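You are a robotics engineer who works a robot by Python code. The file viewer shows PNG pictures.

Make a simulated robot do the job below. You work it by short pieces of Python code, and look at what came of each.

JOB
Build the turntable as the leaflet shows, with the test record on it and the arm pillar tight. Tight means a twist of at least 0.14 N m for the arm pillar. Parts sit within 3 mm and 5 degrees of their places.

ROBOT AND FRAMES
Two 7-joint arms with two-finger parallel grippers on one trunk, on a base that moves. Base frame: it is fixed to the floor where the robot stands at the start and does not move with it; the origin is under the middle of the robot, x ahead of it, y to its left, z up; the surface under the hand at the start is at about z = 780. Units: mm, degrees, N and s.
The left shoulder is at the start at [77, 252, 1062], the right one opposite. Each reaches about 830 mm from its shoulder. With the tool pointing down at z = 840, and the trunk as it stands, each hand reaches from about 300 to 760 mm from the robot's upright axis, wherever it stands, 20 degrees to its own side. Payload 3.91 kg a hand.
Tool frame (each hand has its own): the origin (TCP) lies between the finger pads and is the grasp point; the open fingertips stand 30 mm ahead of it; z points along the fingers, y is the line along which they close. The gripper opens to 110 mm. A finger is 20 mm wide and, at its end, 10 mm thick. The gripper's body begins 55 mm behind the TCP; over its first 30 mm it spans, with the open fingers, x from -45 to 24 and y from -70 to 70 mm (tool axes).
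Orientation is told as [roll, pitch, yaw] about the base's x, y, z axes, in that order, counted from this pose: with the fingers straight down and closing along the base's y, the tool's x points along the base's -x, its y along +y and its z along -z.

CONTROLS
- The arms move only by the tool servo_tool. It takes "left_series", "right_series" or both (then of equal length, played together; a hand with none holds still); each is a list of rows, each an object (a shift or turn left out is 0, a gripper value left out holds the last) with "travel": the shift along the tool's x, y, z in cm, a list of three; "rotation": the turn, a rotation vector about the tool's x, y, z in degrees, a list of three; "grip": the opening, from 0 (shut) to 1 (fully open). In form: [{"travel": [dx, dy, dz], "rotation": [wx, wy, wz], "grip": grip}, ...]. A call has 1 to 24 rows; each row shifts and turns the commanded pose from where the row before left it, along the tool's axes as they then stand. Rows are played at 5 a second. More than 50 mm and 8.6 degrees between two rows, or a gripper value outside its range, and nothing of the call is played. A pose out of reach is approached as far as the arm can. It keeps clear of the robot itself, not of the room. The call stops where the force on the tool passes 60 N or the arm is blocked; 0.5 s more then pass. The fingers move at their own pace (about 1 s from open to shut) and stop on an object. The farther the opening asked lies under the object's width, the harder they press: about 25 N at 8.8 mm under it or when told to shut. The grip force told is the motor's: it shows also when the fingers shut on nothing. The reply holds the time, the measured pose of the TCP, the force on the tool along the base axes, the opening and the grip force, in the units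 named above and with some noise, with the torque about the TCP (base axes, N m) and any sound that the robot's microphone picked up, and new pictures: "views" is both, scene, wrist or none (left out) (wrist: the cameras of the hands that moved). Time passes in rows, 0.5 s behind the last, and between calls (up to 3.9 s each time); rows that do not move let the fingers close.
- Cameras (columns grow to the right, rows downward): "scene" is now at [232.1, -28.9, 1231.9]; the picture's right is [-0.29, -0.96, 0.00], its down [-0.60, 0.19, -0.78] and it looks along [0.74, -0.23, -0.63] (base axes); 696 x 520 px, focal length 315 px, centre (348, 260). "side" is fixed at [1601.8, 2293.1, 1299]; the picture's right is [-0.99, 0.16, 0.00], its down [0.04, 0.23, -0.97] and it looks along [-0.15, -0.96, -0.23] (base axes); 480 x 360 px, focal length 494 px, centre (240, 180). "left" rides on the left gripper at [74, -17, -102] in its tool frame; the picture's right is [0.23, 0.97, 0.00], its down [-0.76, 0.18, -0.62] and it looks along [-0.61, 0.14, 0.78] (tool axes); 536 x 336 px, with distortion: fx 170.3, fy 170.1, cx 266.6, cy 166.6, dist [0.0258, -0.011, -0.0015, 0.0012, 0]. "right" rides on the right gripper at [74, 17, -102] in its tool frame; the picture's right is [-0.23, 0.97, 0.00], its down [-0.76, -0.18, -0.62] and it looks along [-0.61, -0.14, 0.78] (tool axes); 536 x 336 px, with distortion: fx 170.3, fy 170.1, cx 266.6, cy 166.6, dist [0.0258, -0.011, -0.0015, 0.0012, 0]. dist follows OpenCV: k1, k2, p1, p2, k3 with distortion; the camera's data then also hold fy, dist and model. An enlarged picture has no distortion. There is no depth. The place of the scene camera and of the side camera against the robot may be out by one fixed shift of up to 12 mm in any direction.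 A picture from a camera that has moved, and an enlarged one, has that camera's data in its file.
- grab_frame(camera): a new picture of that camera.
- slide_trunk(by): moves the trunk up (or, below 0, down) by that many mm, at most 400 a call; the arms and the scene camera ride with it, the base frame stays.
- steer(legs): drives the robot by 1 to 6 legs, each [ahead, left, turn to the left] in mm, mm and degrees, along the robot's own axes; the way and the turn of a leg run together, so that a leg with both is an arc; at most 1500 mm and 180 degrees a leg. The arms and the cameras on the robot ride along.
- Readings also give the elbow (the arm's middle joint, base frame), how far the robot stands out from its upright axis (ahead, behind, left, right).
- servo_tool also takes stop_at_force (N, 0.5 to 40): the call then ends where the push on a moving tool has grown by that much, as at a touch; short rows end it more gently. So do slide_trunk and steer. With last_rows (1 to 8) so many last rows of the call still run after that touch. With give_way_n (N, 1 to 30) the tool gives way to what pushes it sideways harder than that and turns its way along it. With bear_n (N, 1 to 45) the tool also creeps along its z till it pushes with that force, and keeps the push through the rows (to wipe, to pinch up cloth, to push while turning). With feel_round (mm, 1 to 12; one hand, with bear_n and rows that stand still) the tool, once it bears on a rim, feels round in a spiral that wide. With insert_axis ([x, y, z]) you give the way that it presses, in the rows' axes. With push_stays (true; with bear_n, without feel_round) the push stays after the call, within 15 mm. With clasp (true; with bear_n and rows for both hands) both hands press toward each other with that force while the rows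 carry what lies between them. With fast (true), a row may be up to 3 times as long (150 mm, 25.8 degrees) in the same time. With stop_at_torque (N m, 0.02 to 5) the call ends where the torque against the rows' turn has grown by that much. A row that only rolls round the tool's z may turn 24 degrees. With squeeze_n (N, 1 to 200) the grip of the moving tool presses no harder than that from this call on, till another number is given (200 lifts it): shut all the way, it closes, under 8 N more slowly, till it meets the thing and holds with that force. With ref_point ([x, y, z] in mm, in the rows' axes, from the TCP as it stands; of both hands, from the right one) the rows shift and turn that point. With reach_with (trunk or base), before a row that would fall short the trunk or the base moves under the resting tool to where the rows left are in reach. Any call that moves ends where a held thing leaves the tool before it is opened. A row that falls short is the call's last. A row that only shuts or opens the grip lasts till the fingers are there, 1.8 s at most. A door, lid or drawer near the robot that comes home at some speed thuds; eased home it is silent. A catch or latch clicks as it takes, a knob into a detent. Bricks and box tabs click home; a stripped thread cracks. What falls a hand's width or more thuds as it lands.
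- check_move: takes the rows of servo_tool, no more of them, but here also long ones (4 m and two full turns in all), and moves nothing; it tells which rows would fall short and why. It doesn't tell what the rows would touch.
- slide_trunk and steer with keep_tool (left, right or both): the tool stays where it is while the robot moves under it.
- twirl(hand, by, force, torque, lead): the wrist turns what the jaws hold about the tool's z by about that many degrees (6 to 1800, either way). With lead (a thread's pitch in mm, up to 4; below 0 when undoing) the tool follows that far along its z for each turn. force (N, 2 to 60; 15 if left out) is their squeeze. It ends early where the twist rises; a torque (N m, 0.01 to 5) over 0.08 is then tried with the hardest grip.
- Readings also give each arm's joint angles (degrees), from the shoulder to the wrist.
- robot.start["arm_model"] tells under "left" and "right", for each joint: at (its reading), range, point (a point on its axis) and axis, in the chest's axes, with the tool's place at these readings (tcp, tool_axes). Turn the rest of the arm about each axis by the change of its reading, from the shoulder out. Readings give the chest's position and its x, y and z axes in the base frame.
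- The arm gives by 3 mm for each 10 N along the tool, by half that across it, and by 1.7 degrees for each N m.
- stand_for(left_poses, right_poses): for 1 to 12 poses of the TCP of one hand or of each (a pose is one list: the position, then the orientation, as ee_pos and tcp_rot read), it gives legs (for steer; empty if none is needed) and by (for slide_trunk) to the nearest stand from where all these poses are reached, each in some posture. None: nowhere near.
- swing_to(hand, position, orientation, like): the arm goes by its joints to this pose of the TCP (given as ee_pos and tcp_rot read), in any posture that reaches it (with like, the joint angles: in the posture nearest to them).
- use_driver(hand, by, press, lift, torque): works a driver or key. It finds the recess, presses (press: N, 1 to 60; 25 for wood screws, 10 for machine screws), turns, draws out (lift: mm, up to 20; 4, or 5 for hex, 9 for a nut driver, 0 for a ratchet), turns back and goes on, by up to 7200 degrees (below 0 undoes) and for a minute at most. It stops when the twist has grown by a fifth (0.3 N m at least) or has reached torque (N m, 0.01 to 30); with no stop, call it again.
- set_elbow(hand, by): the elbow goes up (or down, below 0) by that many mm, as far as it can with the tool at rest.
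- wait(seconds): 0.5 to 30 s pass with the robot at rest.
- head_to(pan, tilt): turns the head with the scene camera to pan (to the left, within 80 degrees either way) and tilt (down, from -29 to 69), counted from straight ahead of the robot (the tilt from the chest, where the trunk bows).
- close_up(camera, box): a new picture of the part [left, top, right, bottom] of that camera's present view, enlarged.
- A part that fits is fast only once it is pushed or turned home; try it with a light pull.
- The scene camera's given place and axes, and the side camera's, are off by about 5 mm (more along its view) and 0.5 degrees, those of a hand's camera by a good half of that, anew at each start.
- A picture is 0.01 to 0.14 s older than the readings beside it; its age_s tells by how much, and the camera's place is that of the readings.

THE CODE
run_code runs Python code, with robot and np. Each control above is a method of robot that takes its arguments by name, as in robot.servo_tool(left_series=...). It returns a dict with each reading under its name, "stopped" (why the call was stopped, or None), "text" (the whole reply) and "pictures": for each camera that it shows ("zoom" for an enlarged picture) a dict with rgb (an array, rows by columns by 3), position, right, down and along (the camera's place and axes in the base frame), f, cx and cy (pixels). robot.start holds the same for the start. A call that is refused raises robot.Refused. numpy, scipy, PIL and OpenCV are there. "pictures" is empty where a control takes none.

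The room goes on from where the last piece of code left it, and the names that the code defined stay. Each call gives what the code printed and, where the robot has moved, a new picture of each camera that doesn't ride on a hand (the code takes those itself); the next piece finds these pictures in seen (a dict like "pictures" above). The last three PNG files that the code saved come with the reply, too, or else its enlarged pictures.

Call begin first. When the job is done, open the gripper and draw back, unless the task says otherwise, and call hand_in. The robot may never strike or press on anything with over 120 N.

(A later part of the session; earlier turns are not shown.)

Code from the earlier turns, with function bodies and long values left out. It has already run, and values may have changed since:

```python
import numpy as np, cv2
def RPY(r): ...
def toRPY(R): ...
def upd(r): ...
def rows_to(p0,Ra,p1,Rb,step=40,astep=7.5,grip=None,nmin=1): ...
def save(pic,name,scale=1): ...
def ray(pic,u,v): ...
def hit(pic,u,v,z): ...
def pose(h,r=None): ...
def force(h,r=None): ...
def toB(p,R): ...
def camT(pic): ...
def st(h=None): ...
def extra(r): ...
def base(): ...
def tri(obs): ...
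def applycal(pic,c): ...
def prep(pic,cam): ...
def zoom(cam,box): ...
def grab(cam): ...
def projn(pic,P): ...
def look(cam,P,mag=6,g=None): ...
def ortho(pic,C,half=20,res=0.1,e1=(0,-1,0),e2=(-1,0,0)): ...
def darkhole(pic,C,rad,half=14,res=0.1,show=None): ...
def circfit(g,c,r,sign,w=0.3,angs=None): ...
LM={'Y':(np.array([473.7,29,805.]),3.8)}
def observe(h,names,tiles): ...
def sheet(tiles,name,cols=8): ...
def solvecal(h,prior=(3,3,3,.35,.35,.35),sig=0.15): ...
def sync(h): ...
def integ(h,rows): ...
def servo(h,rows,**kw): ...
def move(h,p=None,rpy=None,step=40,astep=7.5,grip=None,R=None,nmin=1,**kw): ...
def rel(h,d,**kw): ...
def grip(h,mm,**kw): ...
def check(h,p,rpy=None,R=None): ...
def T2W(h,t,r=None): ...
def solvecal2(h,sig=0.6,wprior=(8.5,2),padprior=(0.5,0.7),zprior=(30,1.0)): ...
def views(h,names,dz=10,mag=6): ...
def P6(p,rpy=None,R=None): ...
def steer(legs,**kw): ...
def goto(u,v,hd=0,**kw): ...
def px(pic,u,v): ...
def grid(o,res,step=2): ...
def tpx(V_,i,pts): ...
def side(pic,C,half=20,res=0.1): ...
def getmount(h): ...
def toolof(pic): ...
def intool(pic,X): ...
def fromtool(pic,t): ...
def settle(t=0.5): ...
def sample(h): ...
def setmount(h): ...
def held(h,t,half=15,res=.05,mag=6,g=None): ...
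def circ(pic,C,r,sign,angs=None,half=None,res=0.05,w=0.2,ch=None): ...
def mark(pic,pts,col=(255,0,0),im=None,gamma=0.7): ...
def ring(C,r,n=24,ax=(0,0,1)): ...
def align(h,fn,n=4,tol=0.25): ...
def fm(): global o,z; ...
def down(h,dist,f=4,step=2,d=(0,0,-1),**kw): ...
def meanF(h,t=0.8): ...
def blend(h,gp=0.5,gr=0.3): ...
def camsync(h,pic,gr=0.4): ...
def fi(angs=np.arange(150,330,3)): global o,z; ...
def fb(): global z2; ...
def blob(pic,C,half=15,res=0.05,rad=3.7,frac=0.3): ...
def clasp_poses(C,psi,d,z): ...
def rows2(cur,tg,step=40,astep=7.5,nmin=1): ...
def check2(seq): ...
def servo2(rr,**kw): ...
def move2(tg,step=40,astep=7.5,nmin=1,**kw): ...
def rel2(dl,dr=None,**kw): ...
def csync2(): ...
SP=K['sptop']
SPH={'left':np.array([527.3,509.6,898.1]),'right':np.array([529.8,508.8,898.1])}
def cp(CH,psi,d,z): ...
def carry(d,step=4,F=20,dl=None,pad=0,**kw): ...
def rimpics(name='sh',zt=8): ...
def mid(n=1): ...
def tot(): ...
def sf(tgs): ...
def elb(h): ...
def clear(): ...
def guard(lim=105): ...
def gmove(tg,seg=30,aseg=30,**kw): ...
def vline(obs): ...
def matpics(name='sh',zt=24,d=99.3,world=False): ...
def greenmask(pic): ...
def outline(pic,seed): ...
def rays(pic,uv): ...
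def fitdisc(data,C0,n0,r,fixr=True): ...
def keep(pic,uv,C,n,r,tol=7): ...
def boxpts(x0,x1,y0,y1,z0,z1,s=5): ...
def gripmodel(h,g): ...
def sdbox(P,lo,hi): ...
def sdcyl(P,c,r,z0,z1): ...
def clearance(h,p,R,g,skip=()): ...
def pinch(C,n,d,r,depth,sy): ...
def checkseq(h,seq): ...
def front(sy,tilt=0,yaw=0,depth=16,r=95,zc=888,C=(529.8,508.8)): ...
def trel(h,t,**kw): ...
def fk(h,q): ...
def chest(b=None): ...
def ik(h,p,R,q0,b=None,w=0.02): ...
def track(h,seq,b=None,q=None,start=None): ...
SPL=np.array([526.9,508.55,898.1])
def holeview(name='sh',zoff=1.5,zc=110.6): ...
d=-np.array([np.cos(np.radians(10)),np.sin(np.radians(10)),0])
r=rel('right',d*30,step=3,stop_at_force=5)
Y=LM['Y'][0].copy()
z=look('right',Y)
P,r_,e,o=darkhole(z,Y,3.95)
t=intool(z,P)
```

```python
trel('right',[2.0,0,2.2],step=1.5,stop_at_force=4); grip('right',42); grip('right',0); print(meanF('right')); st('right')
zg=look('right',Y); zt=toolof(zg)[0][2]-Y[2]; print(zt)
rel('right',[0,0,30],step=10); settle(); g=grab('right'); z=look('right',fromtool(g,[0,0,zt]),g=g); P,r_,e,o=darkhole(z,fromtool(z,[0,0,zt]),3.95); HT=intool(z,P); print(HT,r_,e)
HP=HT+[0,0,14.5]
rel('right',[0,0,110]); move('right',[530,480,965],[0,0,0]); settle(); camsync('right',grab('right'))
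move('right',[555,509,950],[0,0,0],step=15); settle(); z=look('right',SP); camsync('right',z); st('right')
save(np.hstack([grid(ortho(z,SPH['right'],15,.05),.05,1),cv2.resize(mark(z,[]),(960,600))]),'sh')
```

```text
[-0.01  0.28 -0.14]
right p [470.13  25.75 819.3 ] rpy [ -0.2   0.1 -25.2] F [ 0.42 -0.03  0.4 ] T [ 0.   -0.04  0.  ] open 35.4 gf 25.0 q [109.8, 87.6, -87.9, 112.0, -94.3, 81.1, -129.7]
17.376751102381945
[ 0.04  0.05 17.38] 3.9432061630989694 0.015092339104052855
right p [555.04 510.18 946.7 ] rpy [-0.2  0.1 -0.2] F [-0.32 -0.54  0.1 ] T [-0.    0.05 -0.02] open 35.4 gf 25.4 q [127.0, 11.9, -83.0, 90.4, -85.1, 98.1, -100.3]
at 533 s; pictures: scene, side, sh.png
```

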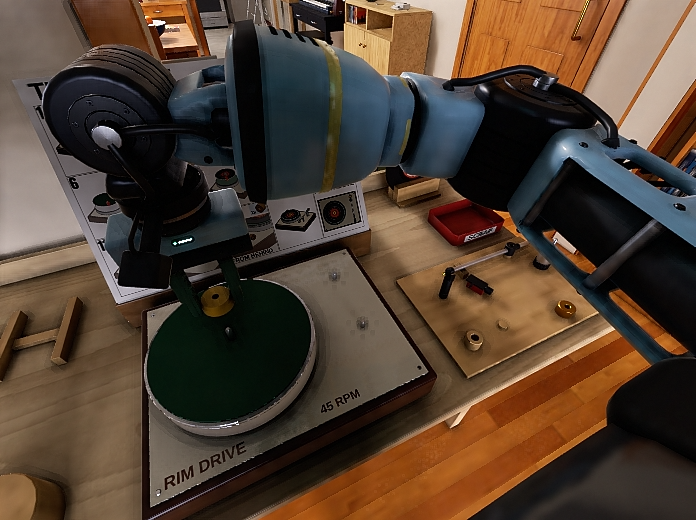

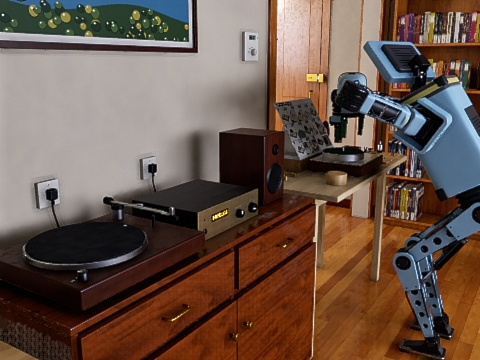

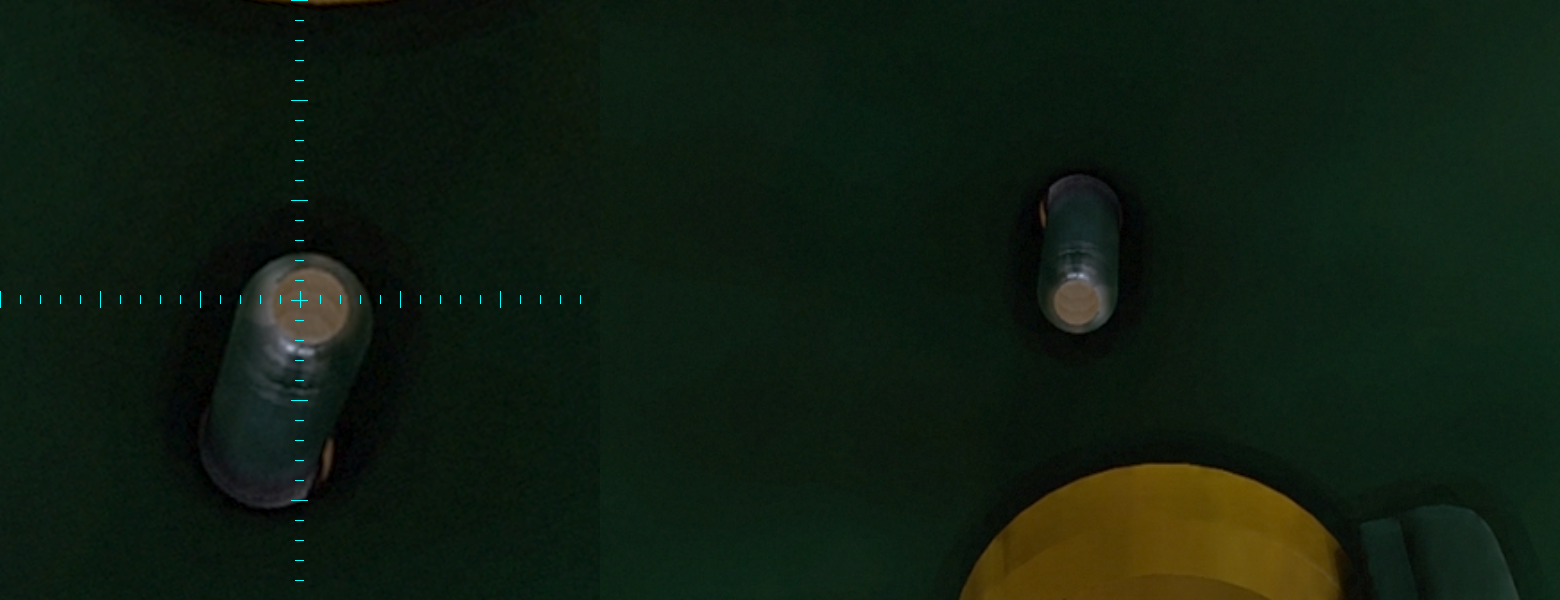

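```python
tip=np.array([529.5,508.3,898.1]); d=tip+[0,0,4]-fromtool(z,HP); print(d)
rel('right',[d[0],d[1],0],step=8); rel('right',[0,0,d[2]],step=4); settle(); g=grab('right'); print(fromtool(g,HP),pose('right')[0])
down('right',27,5,step=1.5); print(meanF('right'))
z=look('right',SP,mag=4); print(fromtool(z,HP)); save(mark(z,[]),'sh',2)
```

```text
[-25.96  -1.37 -12.94]
[530.05 506.97 901.57] [528.12 507.45 933.7 ]
  >> stopped in row 18 (right hand): the force on the tool changed by as much as was asked; the commanded pose now lies on the row's line, as far along as the tool got
stopped: stopped in row 18 (right hand): the force on the tool changed by as much as was asked; the commanded pose now lies on the row's line, as far along as the tool got
right p [529.18 509.44 910.5 ] rpy [ 0.   0.  -0.2] F [1.3  0.33 0.9 ] T [-0.01  0.01  0.03] open 35.4 gf 24.5 q [123.5, 13.6, -84.9, 97.8, -88.0, 95.2, -95.1]
STOPPED: stopped in row 18 (right hand): the force on the tool changed by as much as was asked; the commanded pose now lies on the row's line, as far along as the tool got
[ 0.57 -0.13  0.49]
[528.56 508.6  877.67]
at 541 s; pictures: scene, side, sh.png
```

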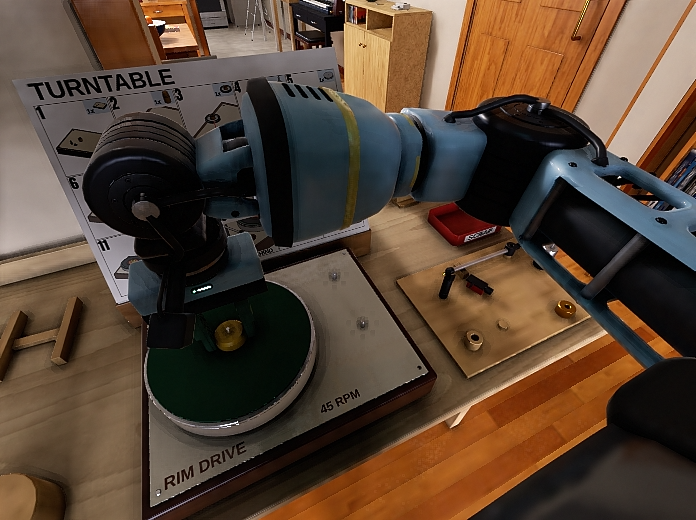

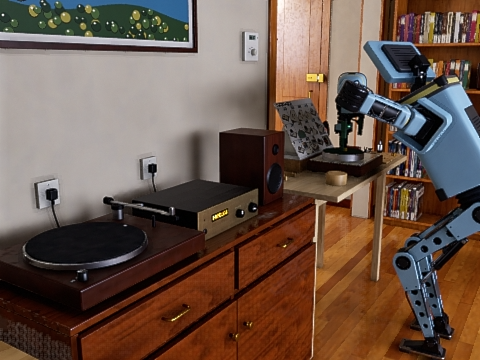

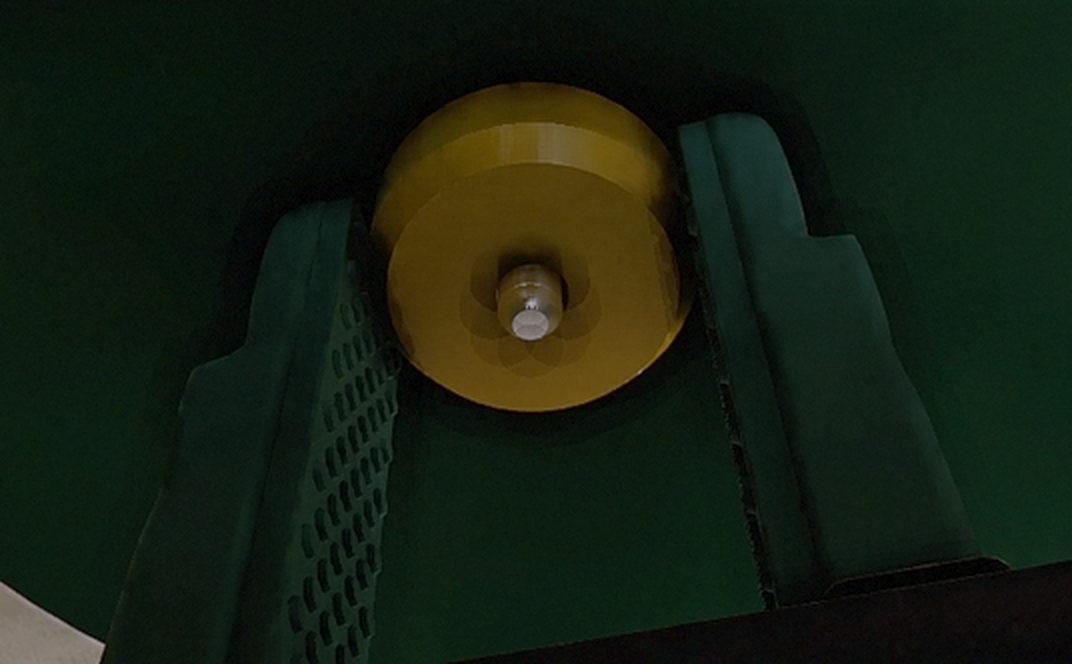

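```python
grip('right',52); rel('right',[0,0,40],step=10); settle(); z=look('right',SP,mag=3); save(mark(z,[]),'sh',1.5)
move('right',[480,250,1030],[0,0,0]); settle(); camsync('right',grab('right'))
move('left',[380,760,1010],[0,0,-15])
goto(190,300,0); st()
upd(robot.head_to(pan=-20,tilt=32))
RCt=np.array([828,45,873.])
for yw in(-90,-180,-270): sf([{'right':(np.array([835,45,985.]),RPY([0,0,yw]))},{'right':(np.array([835,45,1060.]),RPY([0,0,yw]))}])
```

```text
!! cmd-meas [2.44 1.42 2.9 ] 0.29988352056499396
base [191.5  304.66   0.2 ]
left p [ 509.34  561.22 1009.6 ] rpy [ -0.1   0.  -14.7] F [ 0.49 -0.11 -0.1 ] T [0.02 0.02 0.01] open 109.7 gf 0.0 q [152.4, 64.6, -90.9, 139.1, 118.6, -97.1, 61.1]
right p [ 607.27   49.83 1026.9 ] rpy [ 0.   0.  -0.1] F [0.22 0.06 0.2 ] T [ 0.    0.   -0.01] open 52.3 gf 0.0 q [138.3, 57.4, -79.8, 120.2, -69.9, 105.7, -113.0]
legs: [[75.0, 0.0, 0.0]] by: 0.0 (np.float64(191.49502270501273), np.float64(304.66293880156576), 0.20000000000000284)
legs: [[75.0, 0.0, 0.0]] by: 0.0 (np.float64(191.49502270501273), np.float64(304.66293880156576), 0.20000000000000284)
legs: [[75.0, 0.0, 0.0]] by: 0.0 (np.float64(191.49502270501273), np.float64(304.66293880156576), 0.20000000000000284)
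at 550 s; pictures: scene, side, sh.png
```

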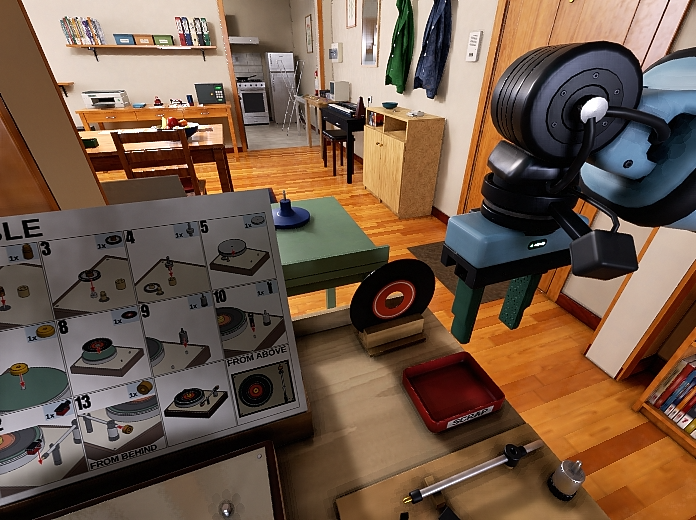

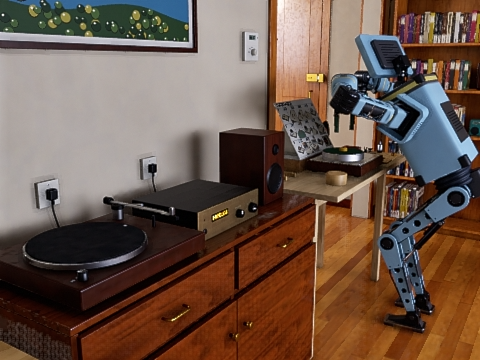

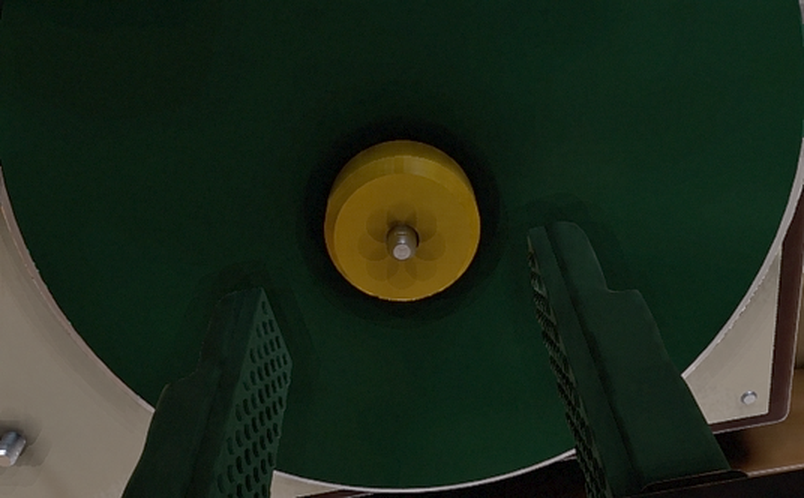

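```python
RV=[];tiles=[]
for p,rpy in [([700,45,990],[0,-30,0]),([740,110,1000],[0,-20,-30]),([740,-20,1000],[0,-20,25])]:
    move('right',p,rpy,grip=1); settle(); g=grab('right'); z=look('right',RCt,g=g,mag=2.2); zh=look('right',RCt,g=g,mag=5); camsync('right',z); RV.append((z,zh)); tiles.append(cv2.resize(mark(z,[]),(536,336)))
tiles+=[cv2.resize(mark(zh,[]),(536,336)) for z,zh in RV]
sheet(tiles,'sh',3); st('right')
checkseq('right',[(np.array([740,45,1030.]),RPY([0,0,-90])),(np.array([740,45,1030.]),RPY([0,0,-180])),(np.array([835,45,1030.]),RPY([0,0,-270])),(np.array([835,45,975.]),RPY([0,0,-270])),(np.array([830,45,1040.]),RPY([0,0,-270]))])
```

```text
right p [ 740.02  -21.34 1001.  ] rpy [  0.1 -19.9  25. ] F [ 0.02 -0.78  0.3 ] T [ 0.02 -0.02 -0.03] open 109.7 gf 0.0 q [128.8, 63.2, -78.4, 104.0, -88.5, 87.1, -163.1]
12 every row is in reach
at 557 s; pictures: scene, side, sh.png
```

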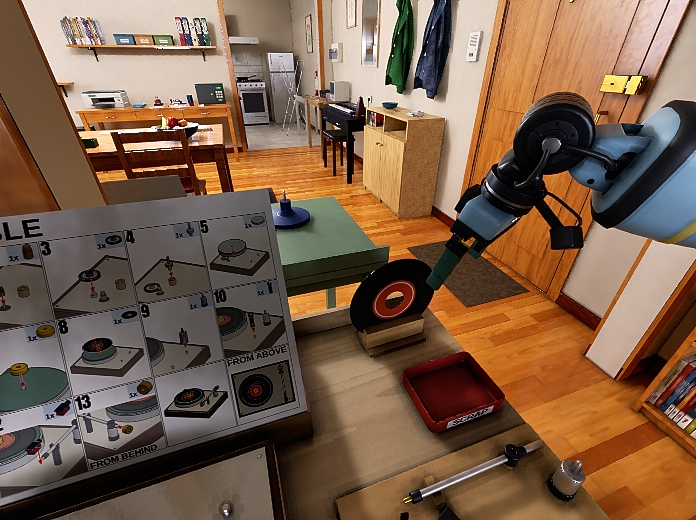

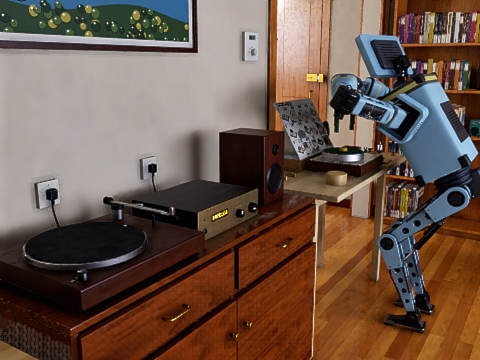

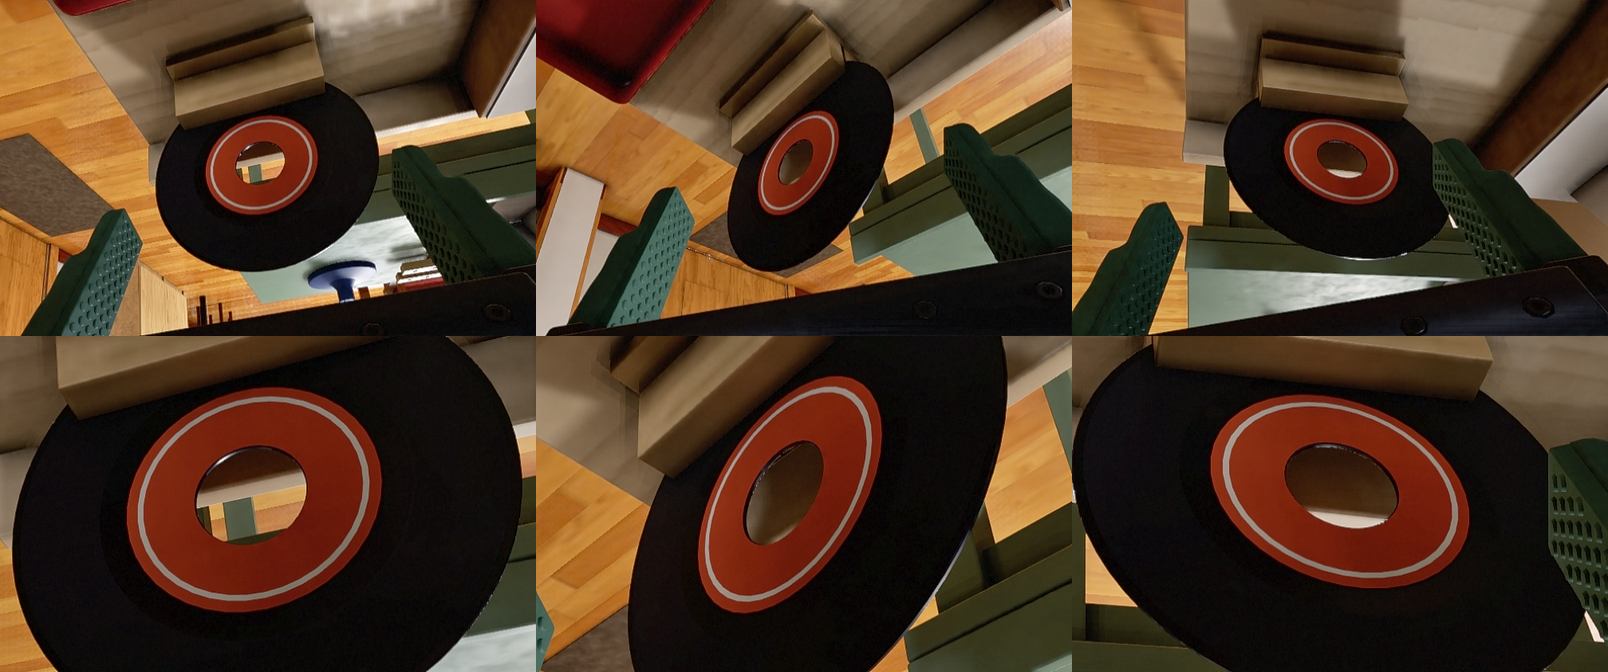

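```python
def orangeoutline(pic):
    f=cv2.GaussianBlur(pic['rgb'].astype(np.float32),(0,0),0.8); m=((f[...,0]>f[...,1]*2.2)&(f[...,0]>55)).astype(np.uint8)
    m=cv2.morphologyEx(m,cv2.MORPH_CLOSE,np.ones((13,13),np.uint8))
    cs=cv2.findContours(m,cv2.RETR_EXTERNAL,cv2.CHAIN_APPROX_NONE)[0]; c=max(cs,key=cv2.contourArea)[:,0,:].astype(float)+0.5
    H,W=m.shape; c=c[(c[:,0]>3)&(c[:,0]<W-3)&(c[:,1]>3)&(c[:,1]<H-3)]; return c[::max(1,len(c)//150)]
data=[(zh,orangeoutline(zh),1.0) for z,zh in RV]
RCt,RN,rl,e=fitdisc(data,RCt,[-1,0,0],45,False); print(RCt,RN,rl,e)
for d_ in data: print(fitdisc([d_],RCt,RN,rl))
tiles=[cv2.resize(mark(z,ring(RCt,87.5,60,ax=RN),(0,255,0)),(536,336)) for z,zh in RV]
move('right',[740,45,1030],[0,0,-90]); move('right',[800,45,1030],[0,0,-180]); move('right',[850,45,1030],[0,0,-180]); settle(); g=grab('right'); camsync('right',g); st('right')
z=look('right',RCt,g=g,mag=3); tiles.append(cv2.resize(mark(z,[]),(536,336)))
sheet(tiles,'sh',2)
```

```text
[819.45  42.13 872.48] [-1.   -0.03 -0.02] 43.91649283827966 0.3122577440240448
(array([820.35,  39.54, 872.46]), array([-1.  , -0.03, -0.03]), np.float64(43.91649283827966), np.float64(0.09052589445867909))
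(array([819.48,  42.38, 872.1 ]), array([-1.  , -0.03, -0.02]), np.float64(43.91649283827966), np.float64(0.12526458145414665))
(array([819.67,  42.37, 872.45]), array([-1.  , -0.03, -0.02]), np.float64(43.91649283827966), np.float64(0.10076474812877478))
right p [ 847.38   45.23 1030.8 ] rpy [  -0.1    0.2 -179.8] F [0.11 0.63 0.  ] T [-0.02 -0.01  0.02] open 109.7 gf 0.0 q [139.5, 26.8, -94.3, 53.0, -79.8, 101.8, 26.9]
at 564 s; pictures: scene, side, sh.png
```

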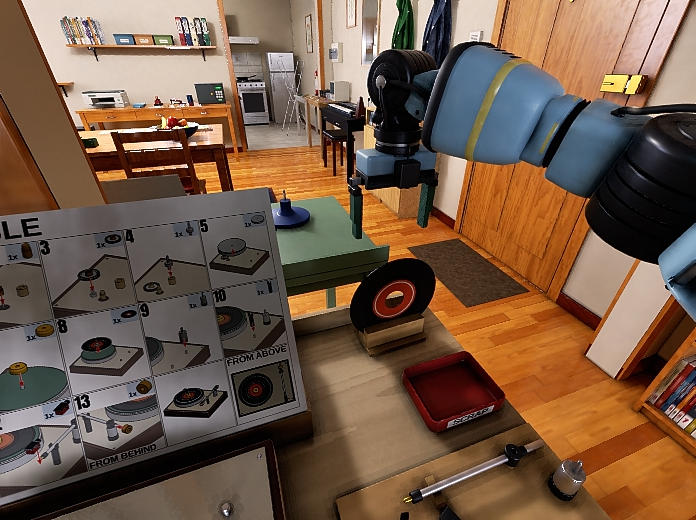

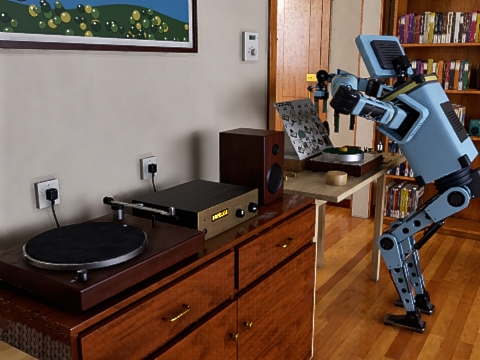

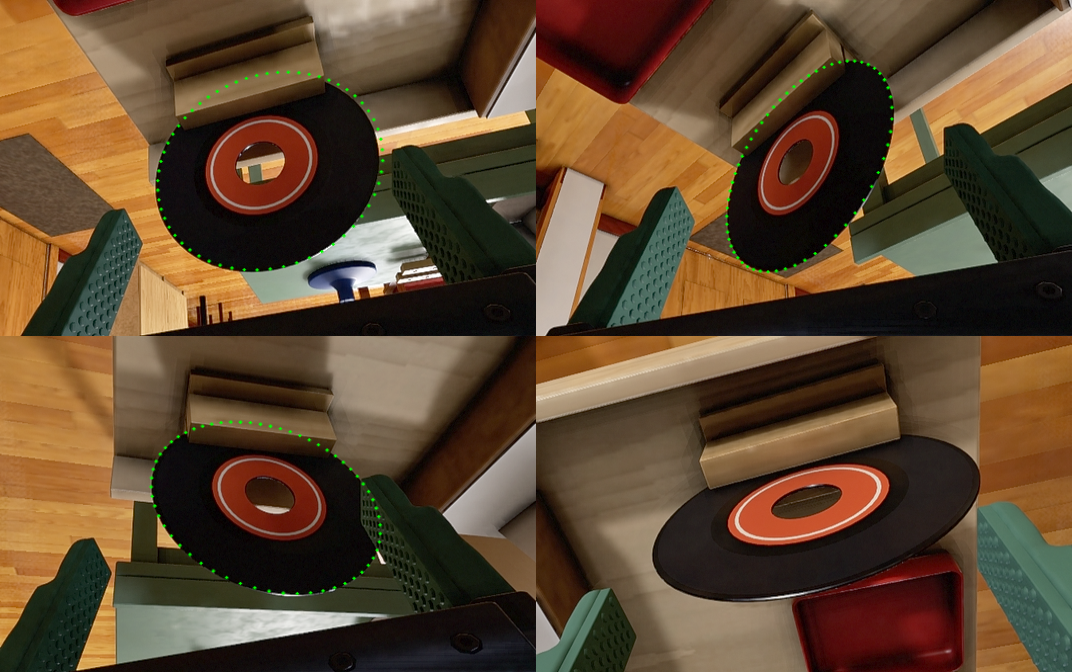

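```python
RM=RCt-RN*1.0; upr=np.array([0,0,1.])-RN*RN[2]; upr/=np.linalg.norm(upr)
pg,Rg=pinch(RM,RN,upr,87.5,12,1); print(pg,toRPY(Rg))
move('right',pg+upr*50,[0,0,-225],grip=18/110); move('right',pg+upr*45,R=Rg); settle(); camsync('right',grab('right'))
move('right',pg+upr*20,R=Rg,step=8); settle(); g=grab('right'); camsync('right',g); st('right')
z=look('right',fromtool(g,[0,0,36]),g=g,mag=5); print(intool(z,RM+upr*87.5))
pts=[fromtool(z,[x_,0,126.1-np.sqrt(87.5**2-x_**2)]) for x_ in np.arange(-10,50,4)]
save(mark(z,pts,gamma=.6),'sh',2.5)
```

```text
[818.15  42.09 978.57] [-1.24  0.   91.68]
right p [815.85  42.33 998.7 ] rpy [-1.5  0.2 91.6] F [ 0.55 -0.18 -0.3 ] T [-0.01 -0.01  0.01] open 17.5 gf 0.0 q [139.1, 35.2, -97.8, 70.7, -78.5, 95.5, 123.9]
[ 0.28  1.46 38.24]
at 570 s; pictures: scene, side, sh.png
```

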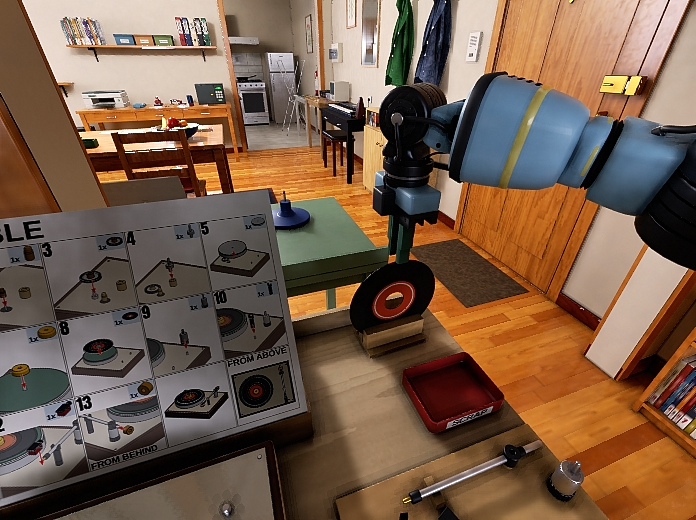

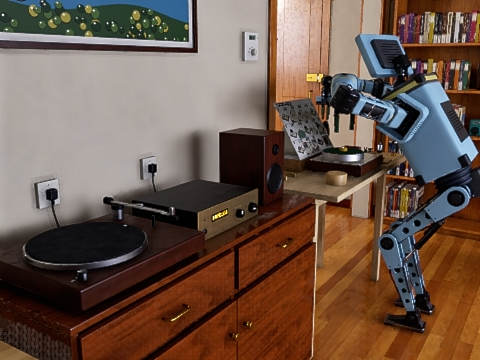

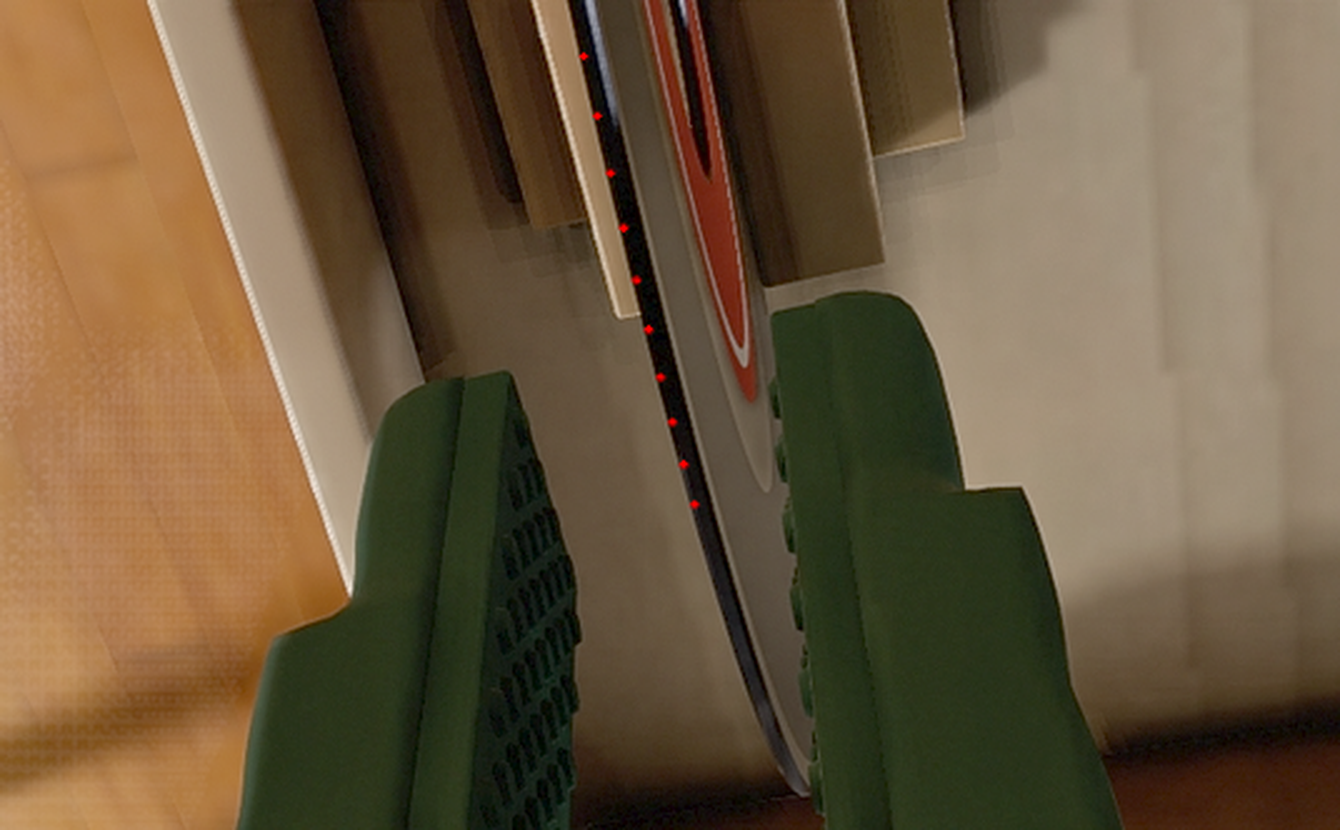

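```python
trel('right',[0,0,20],step=4,stop_at_force=3); grip('right',8); grip('right',0,squeeze_n=25); print(meanF('right')); st('right')
r=trel('right',[0,0,-55],step=4,stop_at_force=6); print(r['stopped'],meanF('right')); st('right')
g=grab('right'); z=look('right',fromtool(g,[0,0,60]),g=g,mag=3); p,R=toolof(z)
save(mark(z,ring(fromtool(z,[0,0,106.1]),87.5,120,ax=R[:,1]),gamma=.6),'sh',2)
```

```text
[ 0.11  0.2  -0.11]
right p [816.54  42.   977.8 ] rpy [-1.3  0.  91.6] F [ 0.31  0.4  -0.1 ] T [-0.   -0.01  0.  ] open 0.5 gf 25.1 q [139.1, 35.7, -100.3, 71.8, -77.6, 93.0, 124.0]
None [ 0.33 -0.11 -0.31]
right p [ 816.68   41.99 1032.1 ] rpy [-1.3  0.  91.6] F [ 0.11  0.63 -0.6 ] T [-0.01  0.02  0.  ] open 0.5 gf 25.3 q [143.2, 33.6, -98.4, 67.1, -75.9, 98.8, 122.2]
at 577 s; pictures: scene, side, sh.png
```

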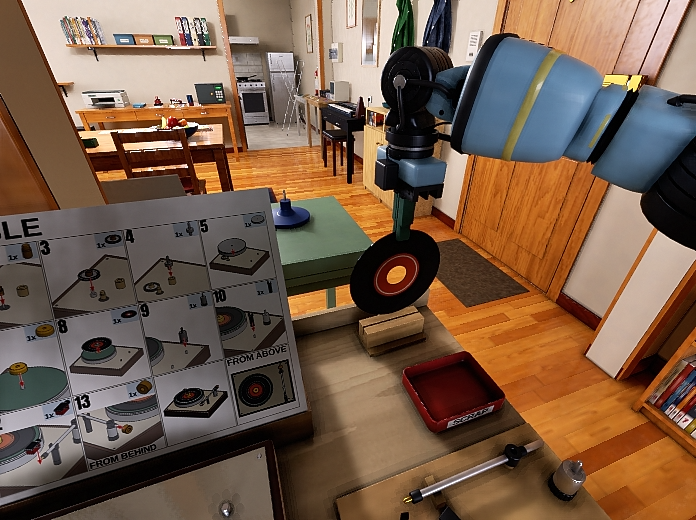

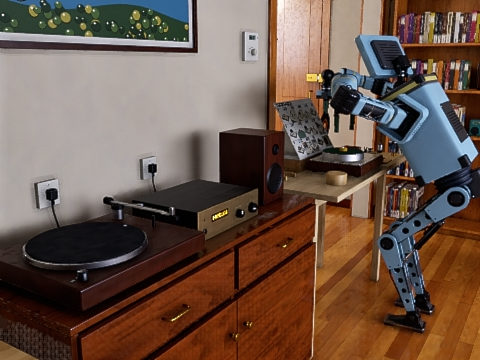

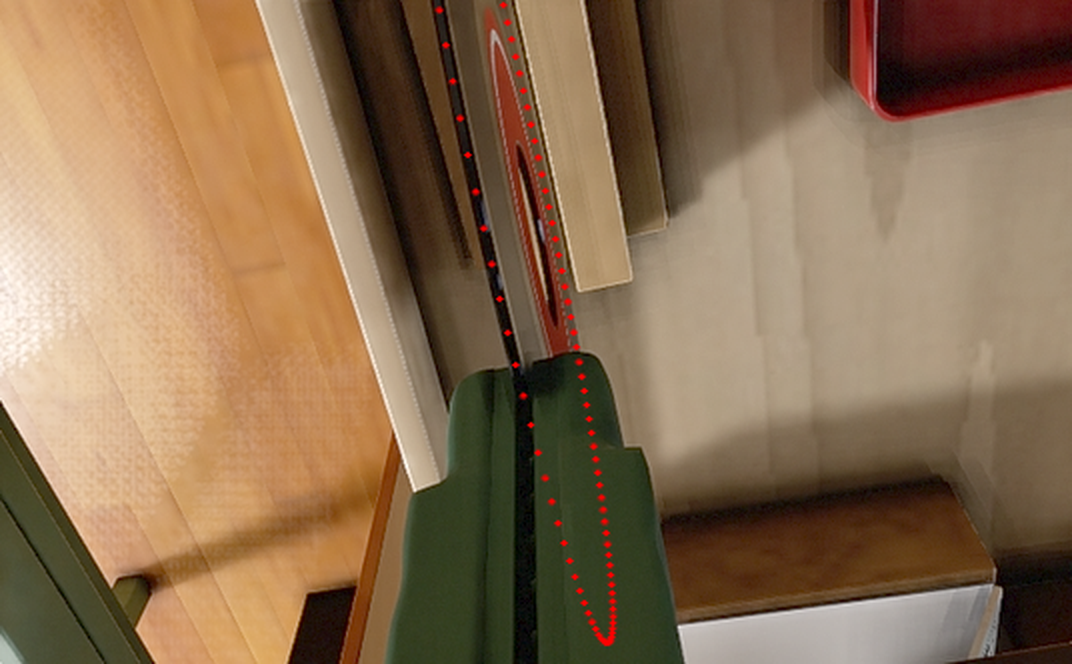

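```python
seq=[(np.array([790,42,1082.]),RPY([0,0,90])),(np.array([720,42,1082.]),RPY([0,0,180])),(np.array([700,42,1082.]),RPY([0,0,270])),(np.array([700,42,1082.]),RPY([0,0,0]))]
r=checkseq('right',seq)
if 'every row' in r['text']:
    for t in seq: move('right',t[0],R=t[1],step=20,astep=7)
    st('right')
    goto(-120,400,0); st()
```

```text
11 every row is in reach
right p [ 698.73   42.01 1082.1 ] rpy [0.2 0.  0.1] F [-0.23  0.73  0.  ] T [-0.   -0.01 -0.01] open 0.5 gf 25.0 q [146.3, 46.9, -87.3, 94.5, -71.2, 108.5, -128.6]
base [-118.08  404.57   -0.1 ]
left p [ 204.13  652.6  1010.5 ] rpy [ -0.1  -0.1 -15.5] F [ 0.74 -0.55 -0.5 ] T [-0.02 -0.04  0.01] open 109.7 gf 0.1 q [152.7, 64.6, -91.1, 139.1, 118.7, -97.1, 61.0]
right p [ 387.93  131.58 1082.6 ] rpy [ 0.2  0.1 -0.8] F [ 0.33 -0.38 -0.6 ] T [0.   0.   0.02] open 0.5 gf 25.1 q [146.3, 47.0, -87.3, 94.4, -71.2, 108.5, -128.5]
at 590 s; pictures: scene, side
```

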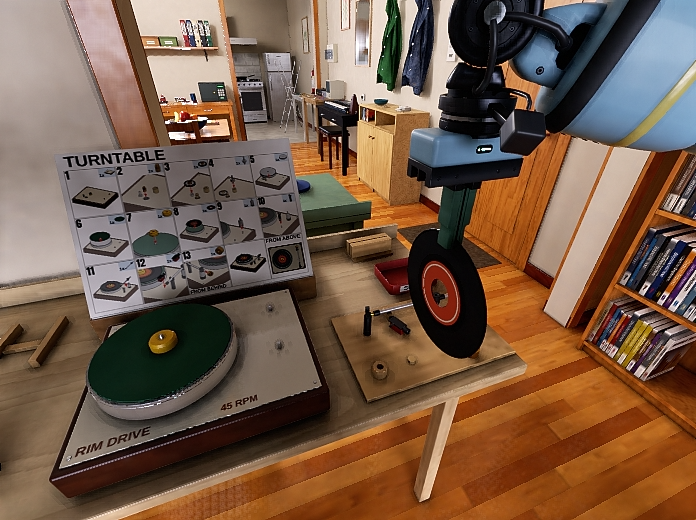

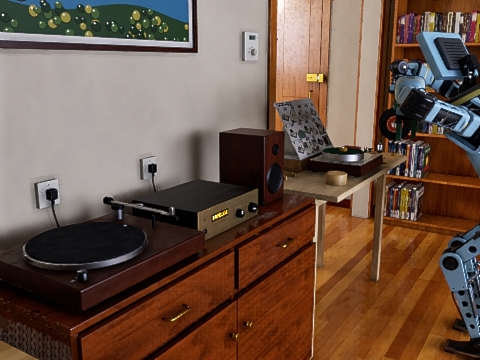

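```python
bu,bv,_=base()
move('right',[bu+493,bv-100,1050],[50,0,-12],step=20,astep=4); st('right')
steer([[0,200,0],[0,0,-45]]); goto(-20,860,-45); print(clear(),elb('left'))
upd(robot.head_to(pan=12,tilt=35)); csync2()
pf,Rf=front(1,0,10,zc=985,C=(380,490),depth=12,r=87.5)
r=checkseq('right',[(pf,Rf)])
move('right',pf,R=Rf,step=20,astep=4); settle(); camsync('right',grab('right'))
pf,Rf=front(1,0,10,zc=925,C=(395,486),depth=12,r=87.5)
move('right',pf,R=Rf,step=12); settle(); camsync('right',grab('right')); st()
```

```text
right p [ 375.67  301.92 1050.8 ] rpy [ 49.8  -0.1 -11.9] F [-0.57 -0.1  -0.8 ] T [-0.06 -0.01  0.05] open 0.5 gf 25.5 q [127.8, 51.1, -77.2, 113.3, -66.5, 56.1, -106.9]
base [-114.94  596.51  -47.3 ]
base [-23.51 864.93 -46.  ]
107.32967456372872 [ 517.53 1080.72 1148.3 ]
2 every row is in reach
left p [ 378.65  810.8  1010.9 ] rpy [ -0.1   0.  -61.1] F [ 1.02  0.35 -0.1 ] T [ 0.01 -0.02 -0.02] open 109.7 gf 0.0 q [152.6, 64.6, -91.2, 139.2, 118.6, -97.0, 61.0]
right p [290.7  466.43 926.6 ] rpy [ 90.1  -0.2 -80.1] F [0.23 0.2  0.5 ] T [ 0.01  0.03 -0.01] open 0.5 gf 25.2 q [67.2, 43.6, -52.1, 123.8, -149.1, 16.0, -66.1]
at 609 s; pictures: scene, side
```

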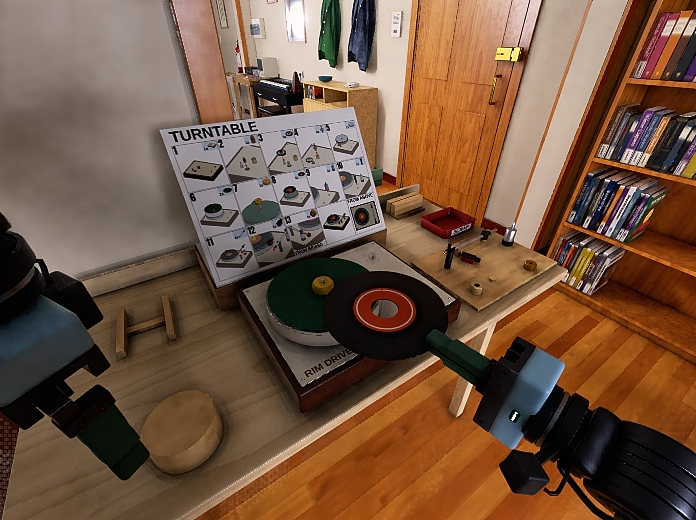

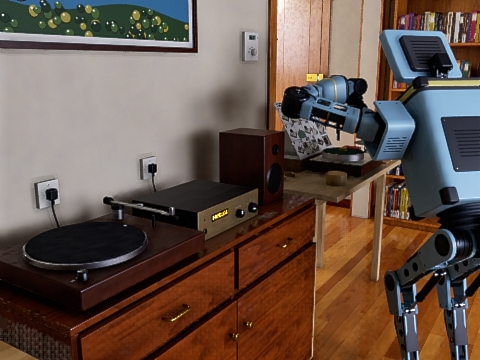

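```python
gmove({'left':(np.array([545,520,1000.]),RPY([0,0,-90]))},seg=50); settle(1); st('left')
zl0=look('left',SP); 
pf,Rf=front(1,3,10,zc=920,depth=12,r=87.5); move('right',pf,R=Rf,step=12); settle(); camsync('right',grab('right'))
pf,Rf=front(1,3,10,zc=904,depth=12,r=87.5); move('right',pf,R=Rf,step=4); settle(1); gr=grab('right'); camsync('right',gr); st('right')
def recview(name='sh'):
    gr=grab('right'); H=fromtool(gr,[0,1,106.1]); z=look('left',[SPL[0],SPL[1],H[2]],mag=4); n=toolof(gr)[1][:,1]
    P,r_,e,o=circ(z,[SPL[0],SPL[1],H[2]],44,-1,res=.15,half=50,w=.12,ch=[1,-.5,-.5]); print('kin',H,'label',P,r_,e)
    zs=zoom('side',[325,135,365,165]); save(np.hstack([cv2.resize(o,(600,600)),cv2.resize(mark(zs,[]),(800,600))]),name); return z,P
z,P=recview(); save(grid(ortho(zl0,SP,15,.05),.05,1),'sh1')
```

```text
clear 286 [ 482.83  818.68 1145.5 ]
left p [543.8  519.75 997.3 ] rpy [ -0.1   0.1 -89.8] F [-0.14  0.01 -0.2 ] T [-0.02 -0.01 -0.01] open 109.7 gf 0.1 q [136.1, 19.4, -94.9, 57.9, 101.4, -97.0, -5.3]
right p [426.25 488.99 912.  ] rpy [ 87.    0.1 -79.8] F [ 0.18  0.55 -0.3 ] T [-0.03  0.05  0.04] open 0.5 gf 24.5 q [76.2, 20.5, -56.6, 100.5, -143.9, 20.6, -77.6]
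kin [530.2  509.51 905.92] label [525.65 509.66 905.92] 43.37436683830454 0.24178600363284486
at 622 s; pictures: scene, side, sh.png, sh1.png
```

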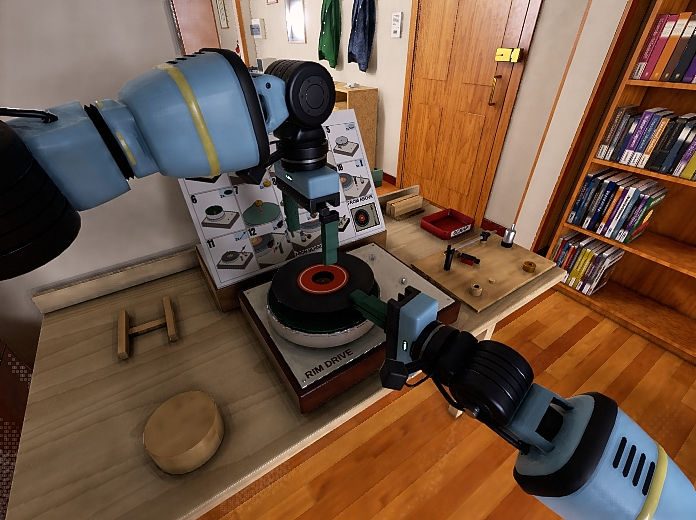

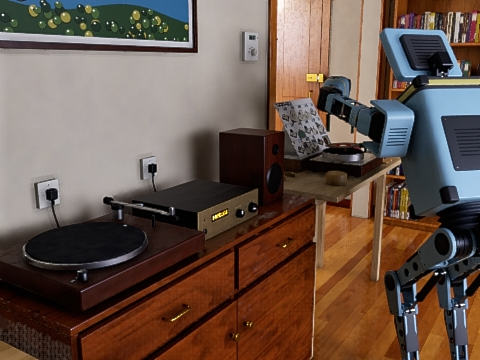

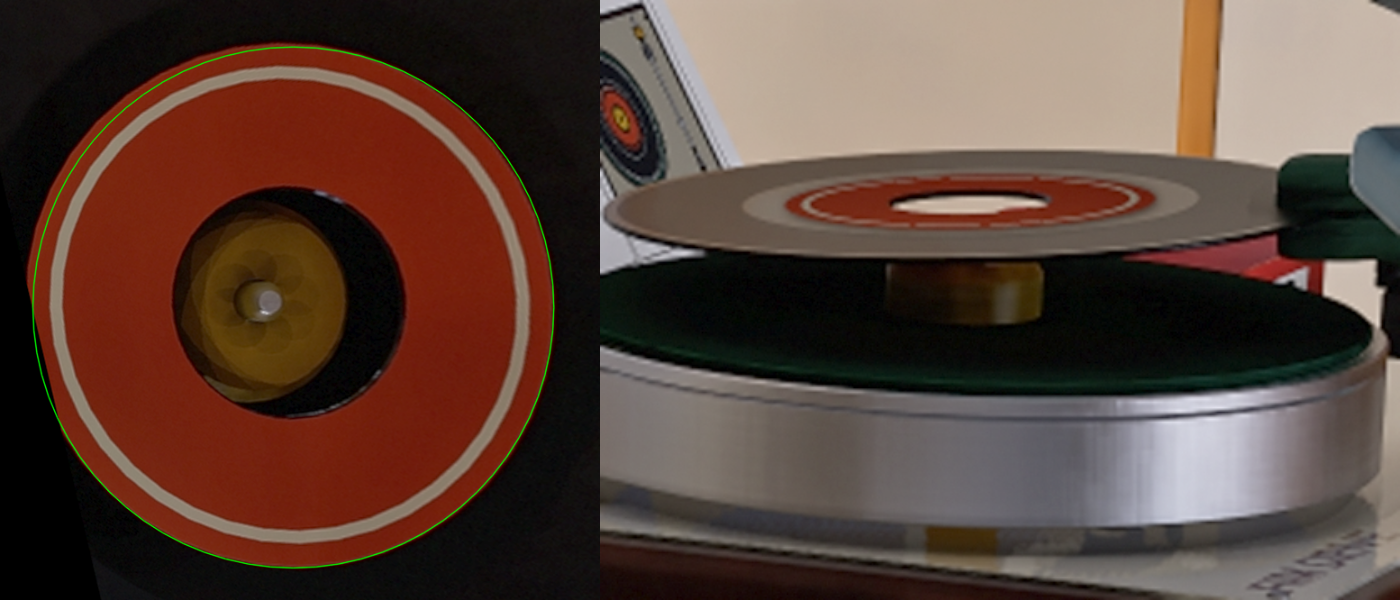

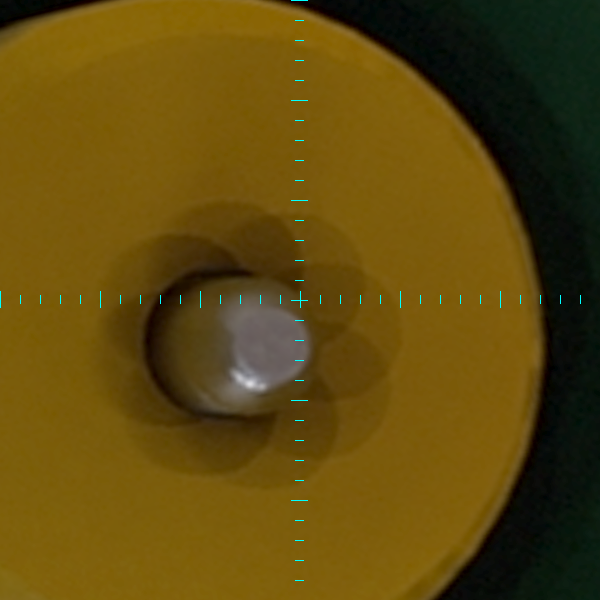

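```python
SPL=np.array([526.6,510.3,898.1])
r=down('right',16.5,2.5,step=1.5); print(meanF('right')); z,P=recview()
```

```text
stopped: None
right p [425.77 490.3  894.7 ] rpy [ 87.    0.1 -79.8] F [ 0.29  0.12 -0.5 ] T [-0.04  0.05 -0.03] open 0.5 gf 25.7 q [75.1, 20.5, -57.5, 98.9, -144.0, 18.2, -78.6]
[ 0.04 -0.35 -0.06]
kin [530.44 508.68 889.32] label [526.48 510.25 889.32] 43.6225788566932 0.3052709676526206
at 625 s; pictures: scene, side, sh.png
```

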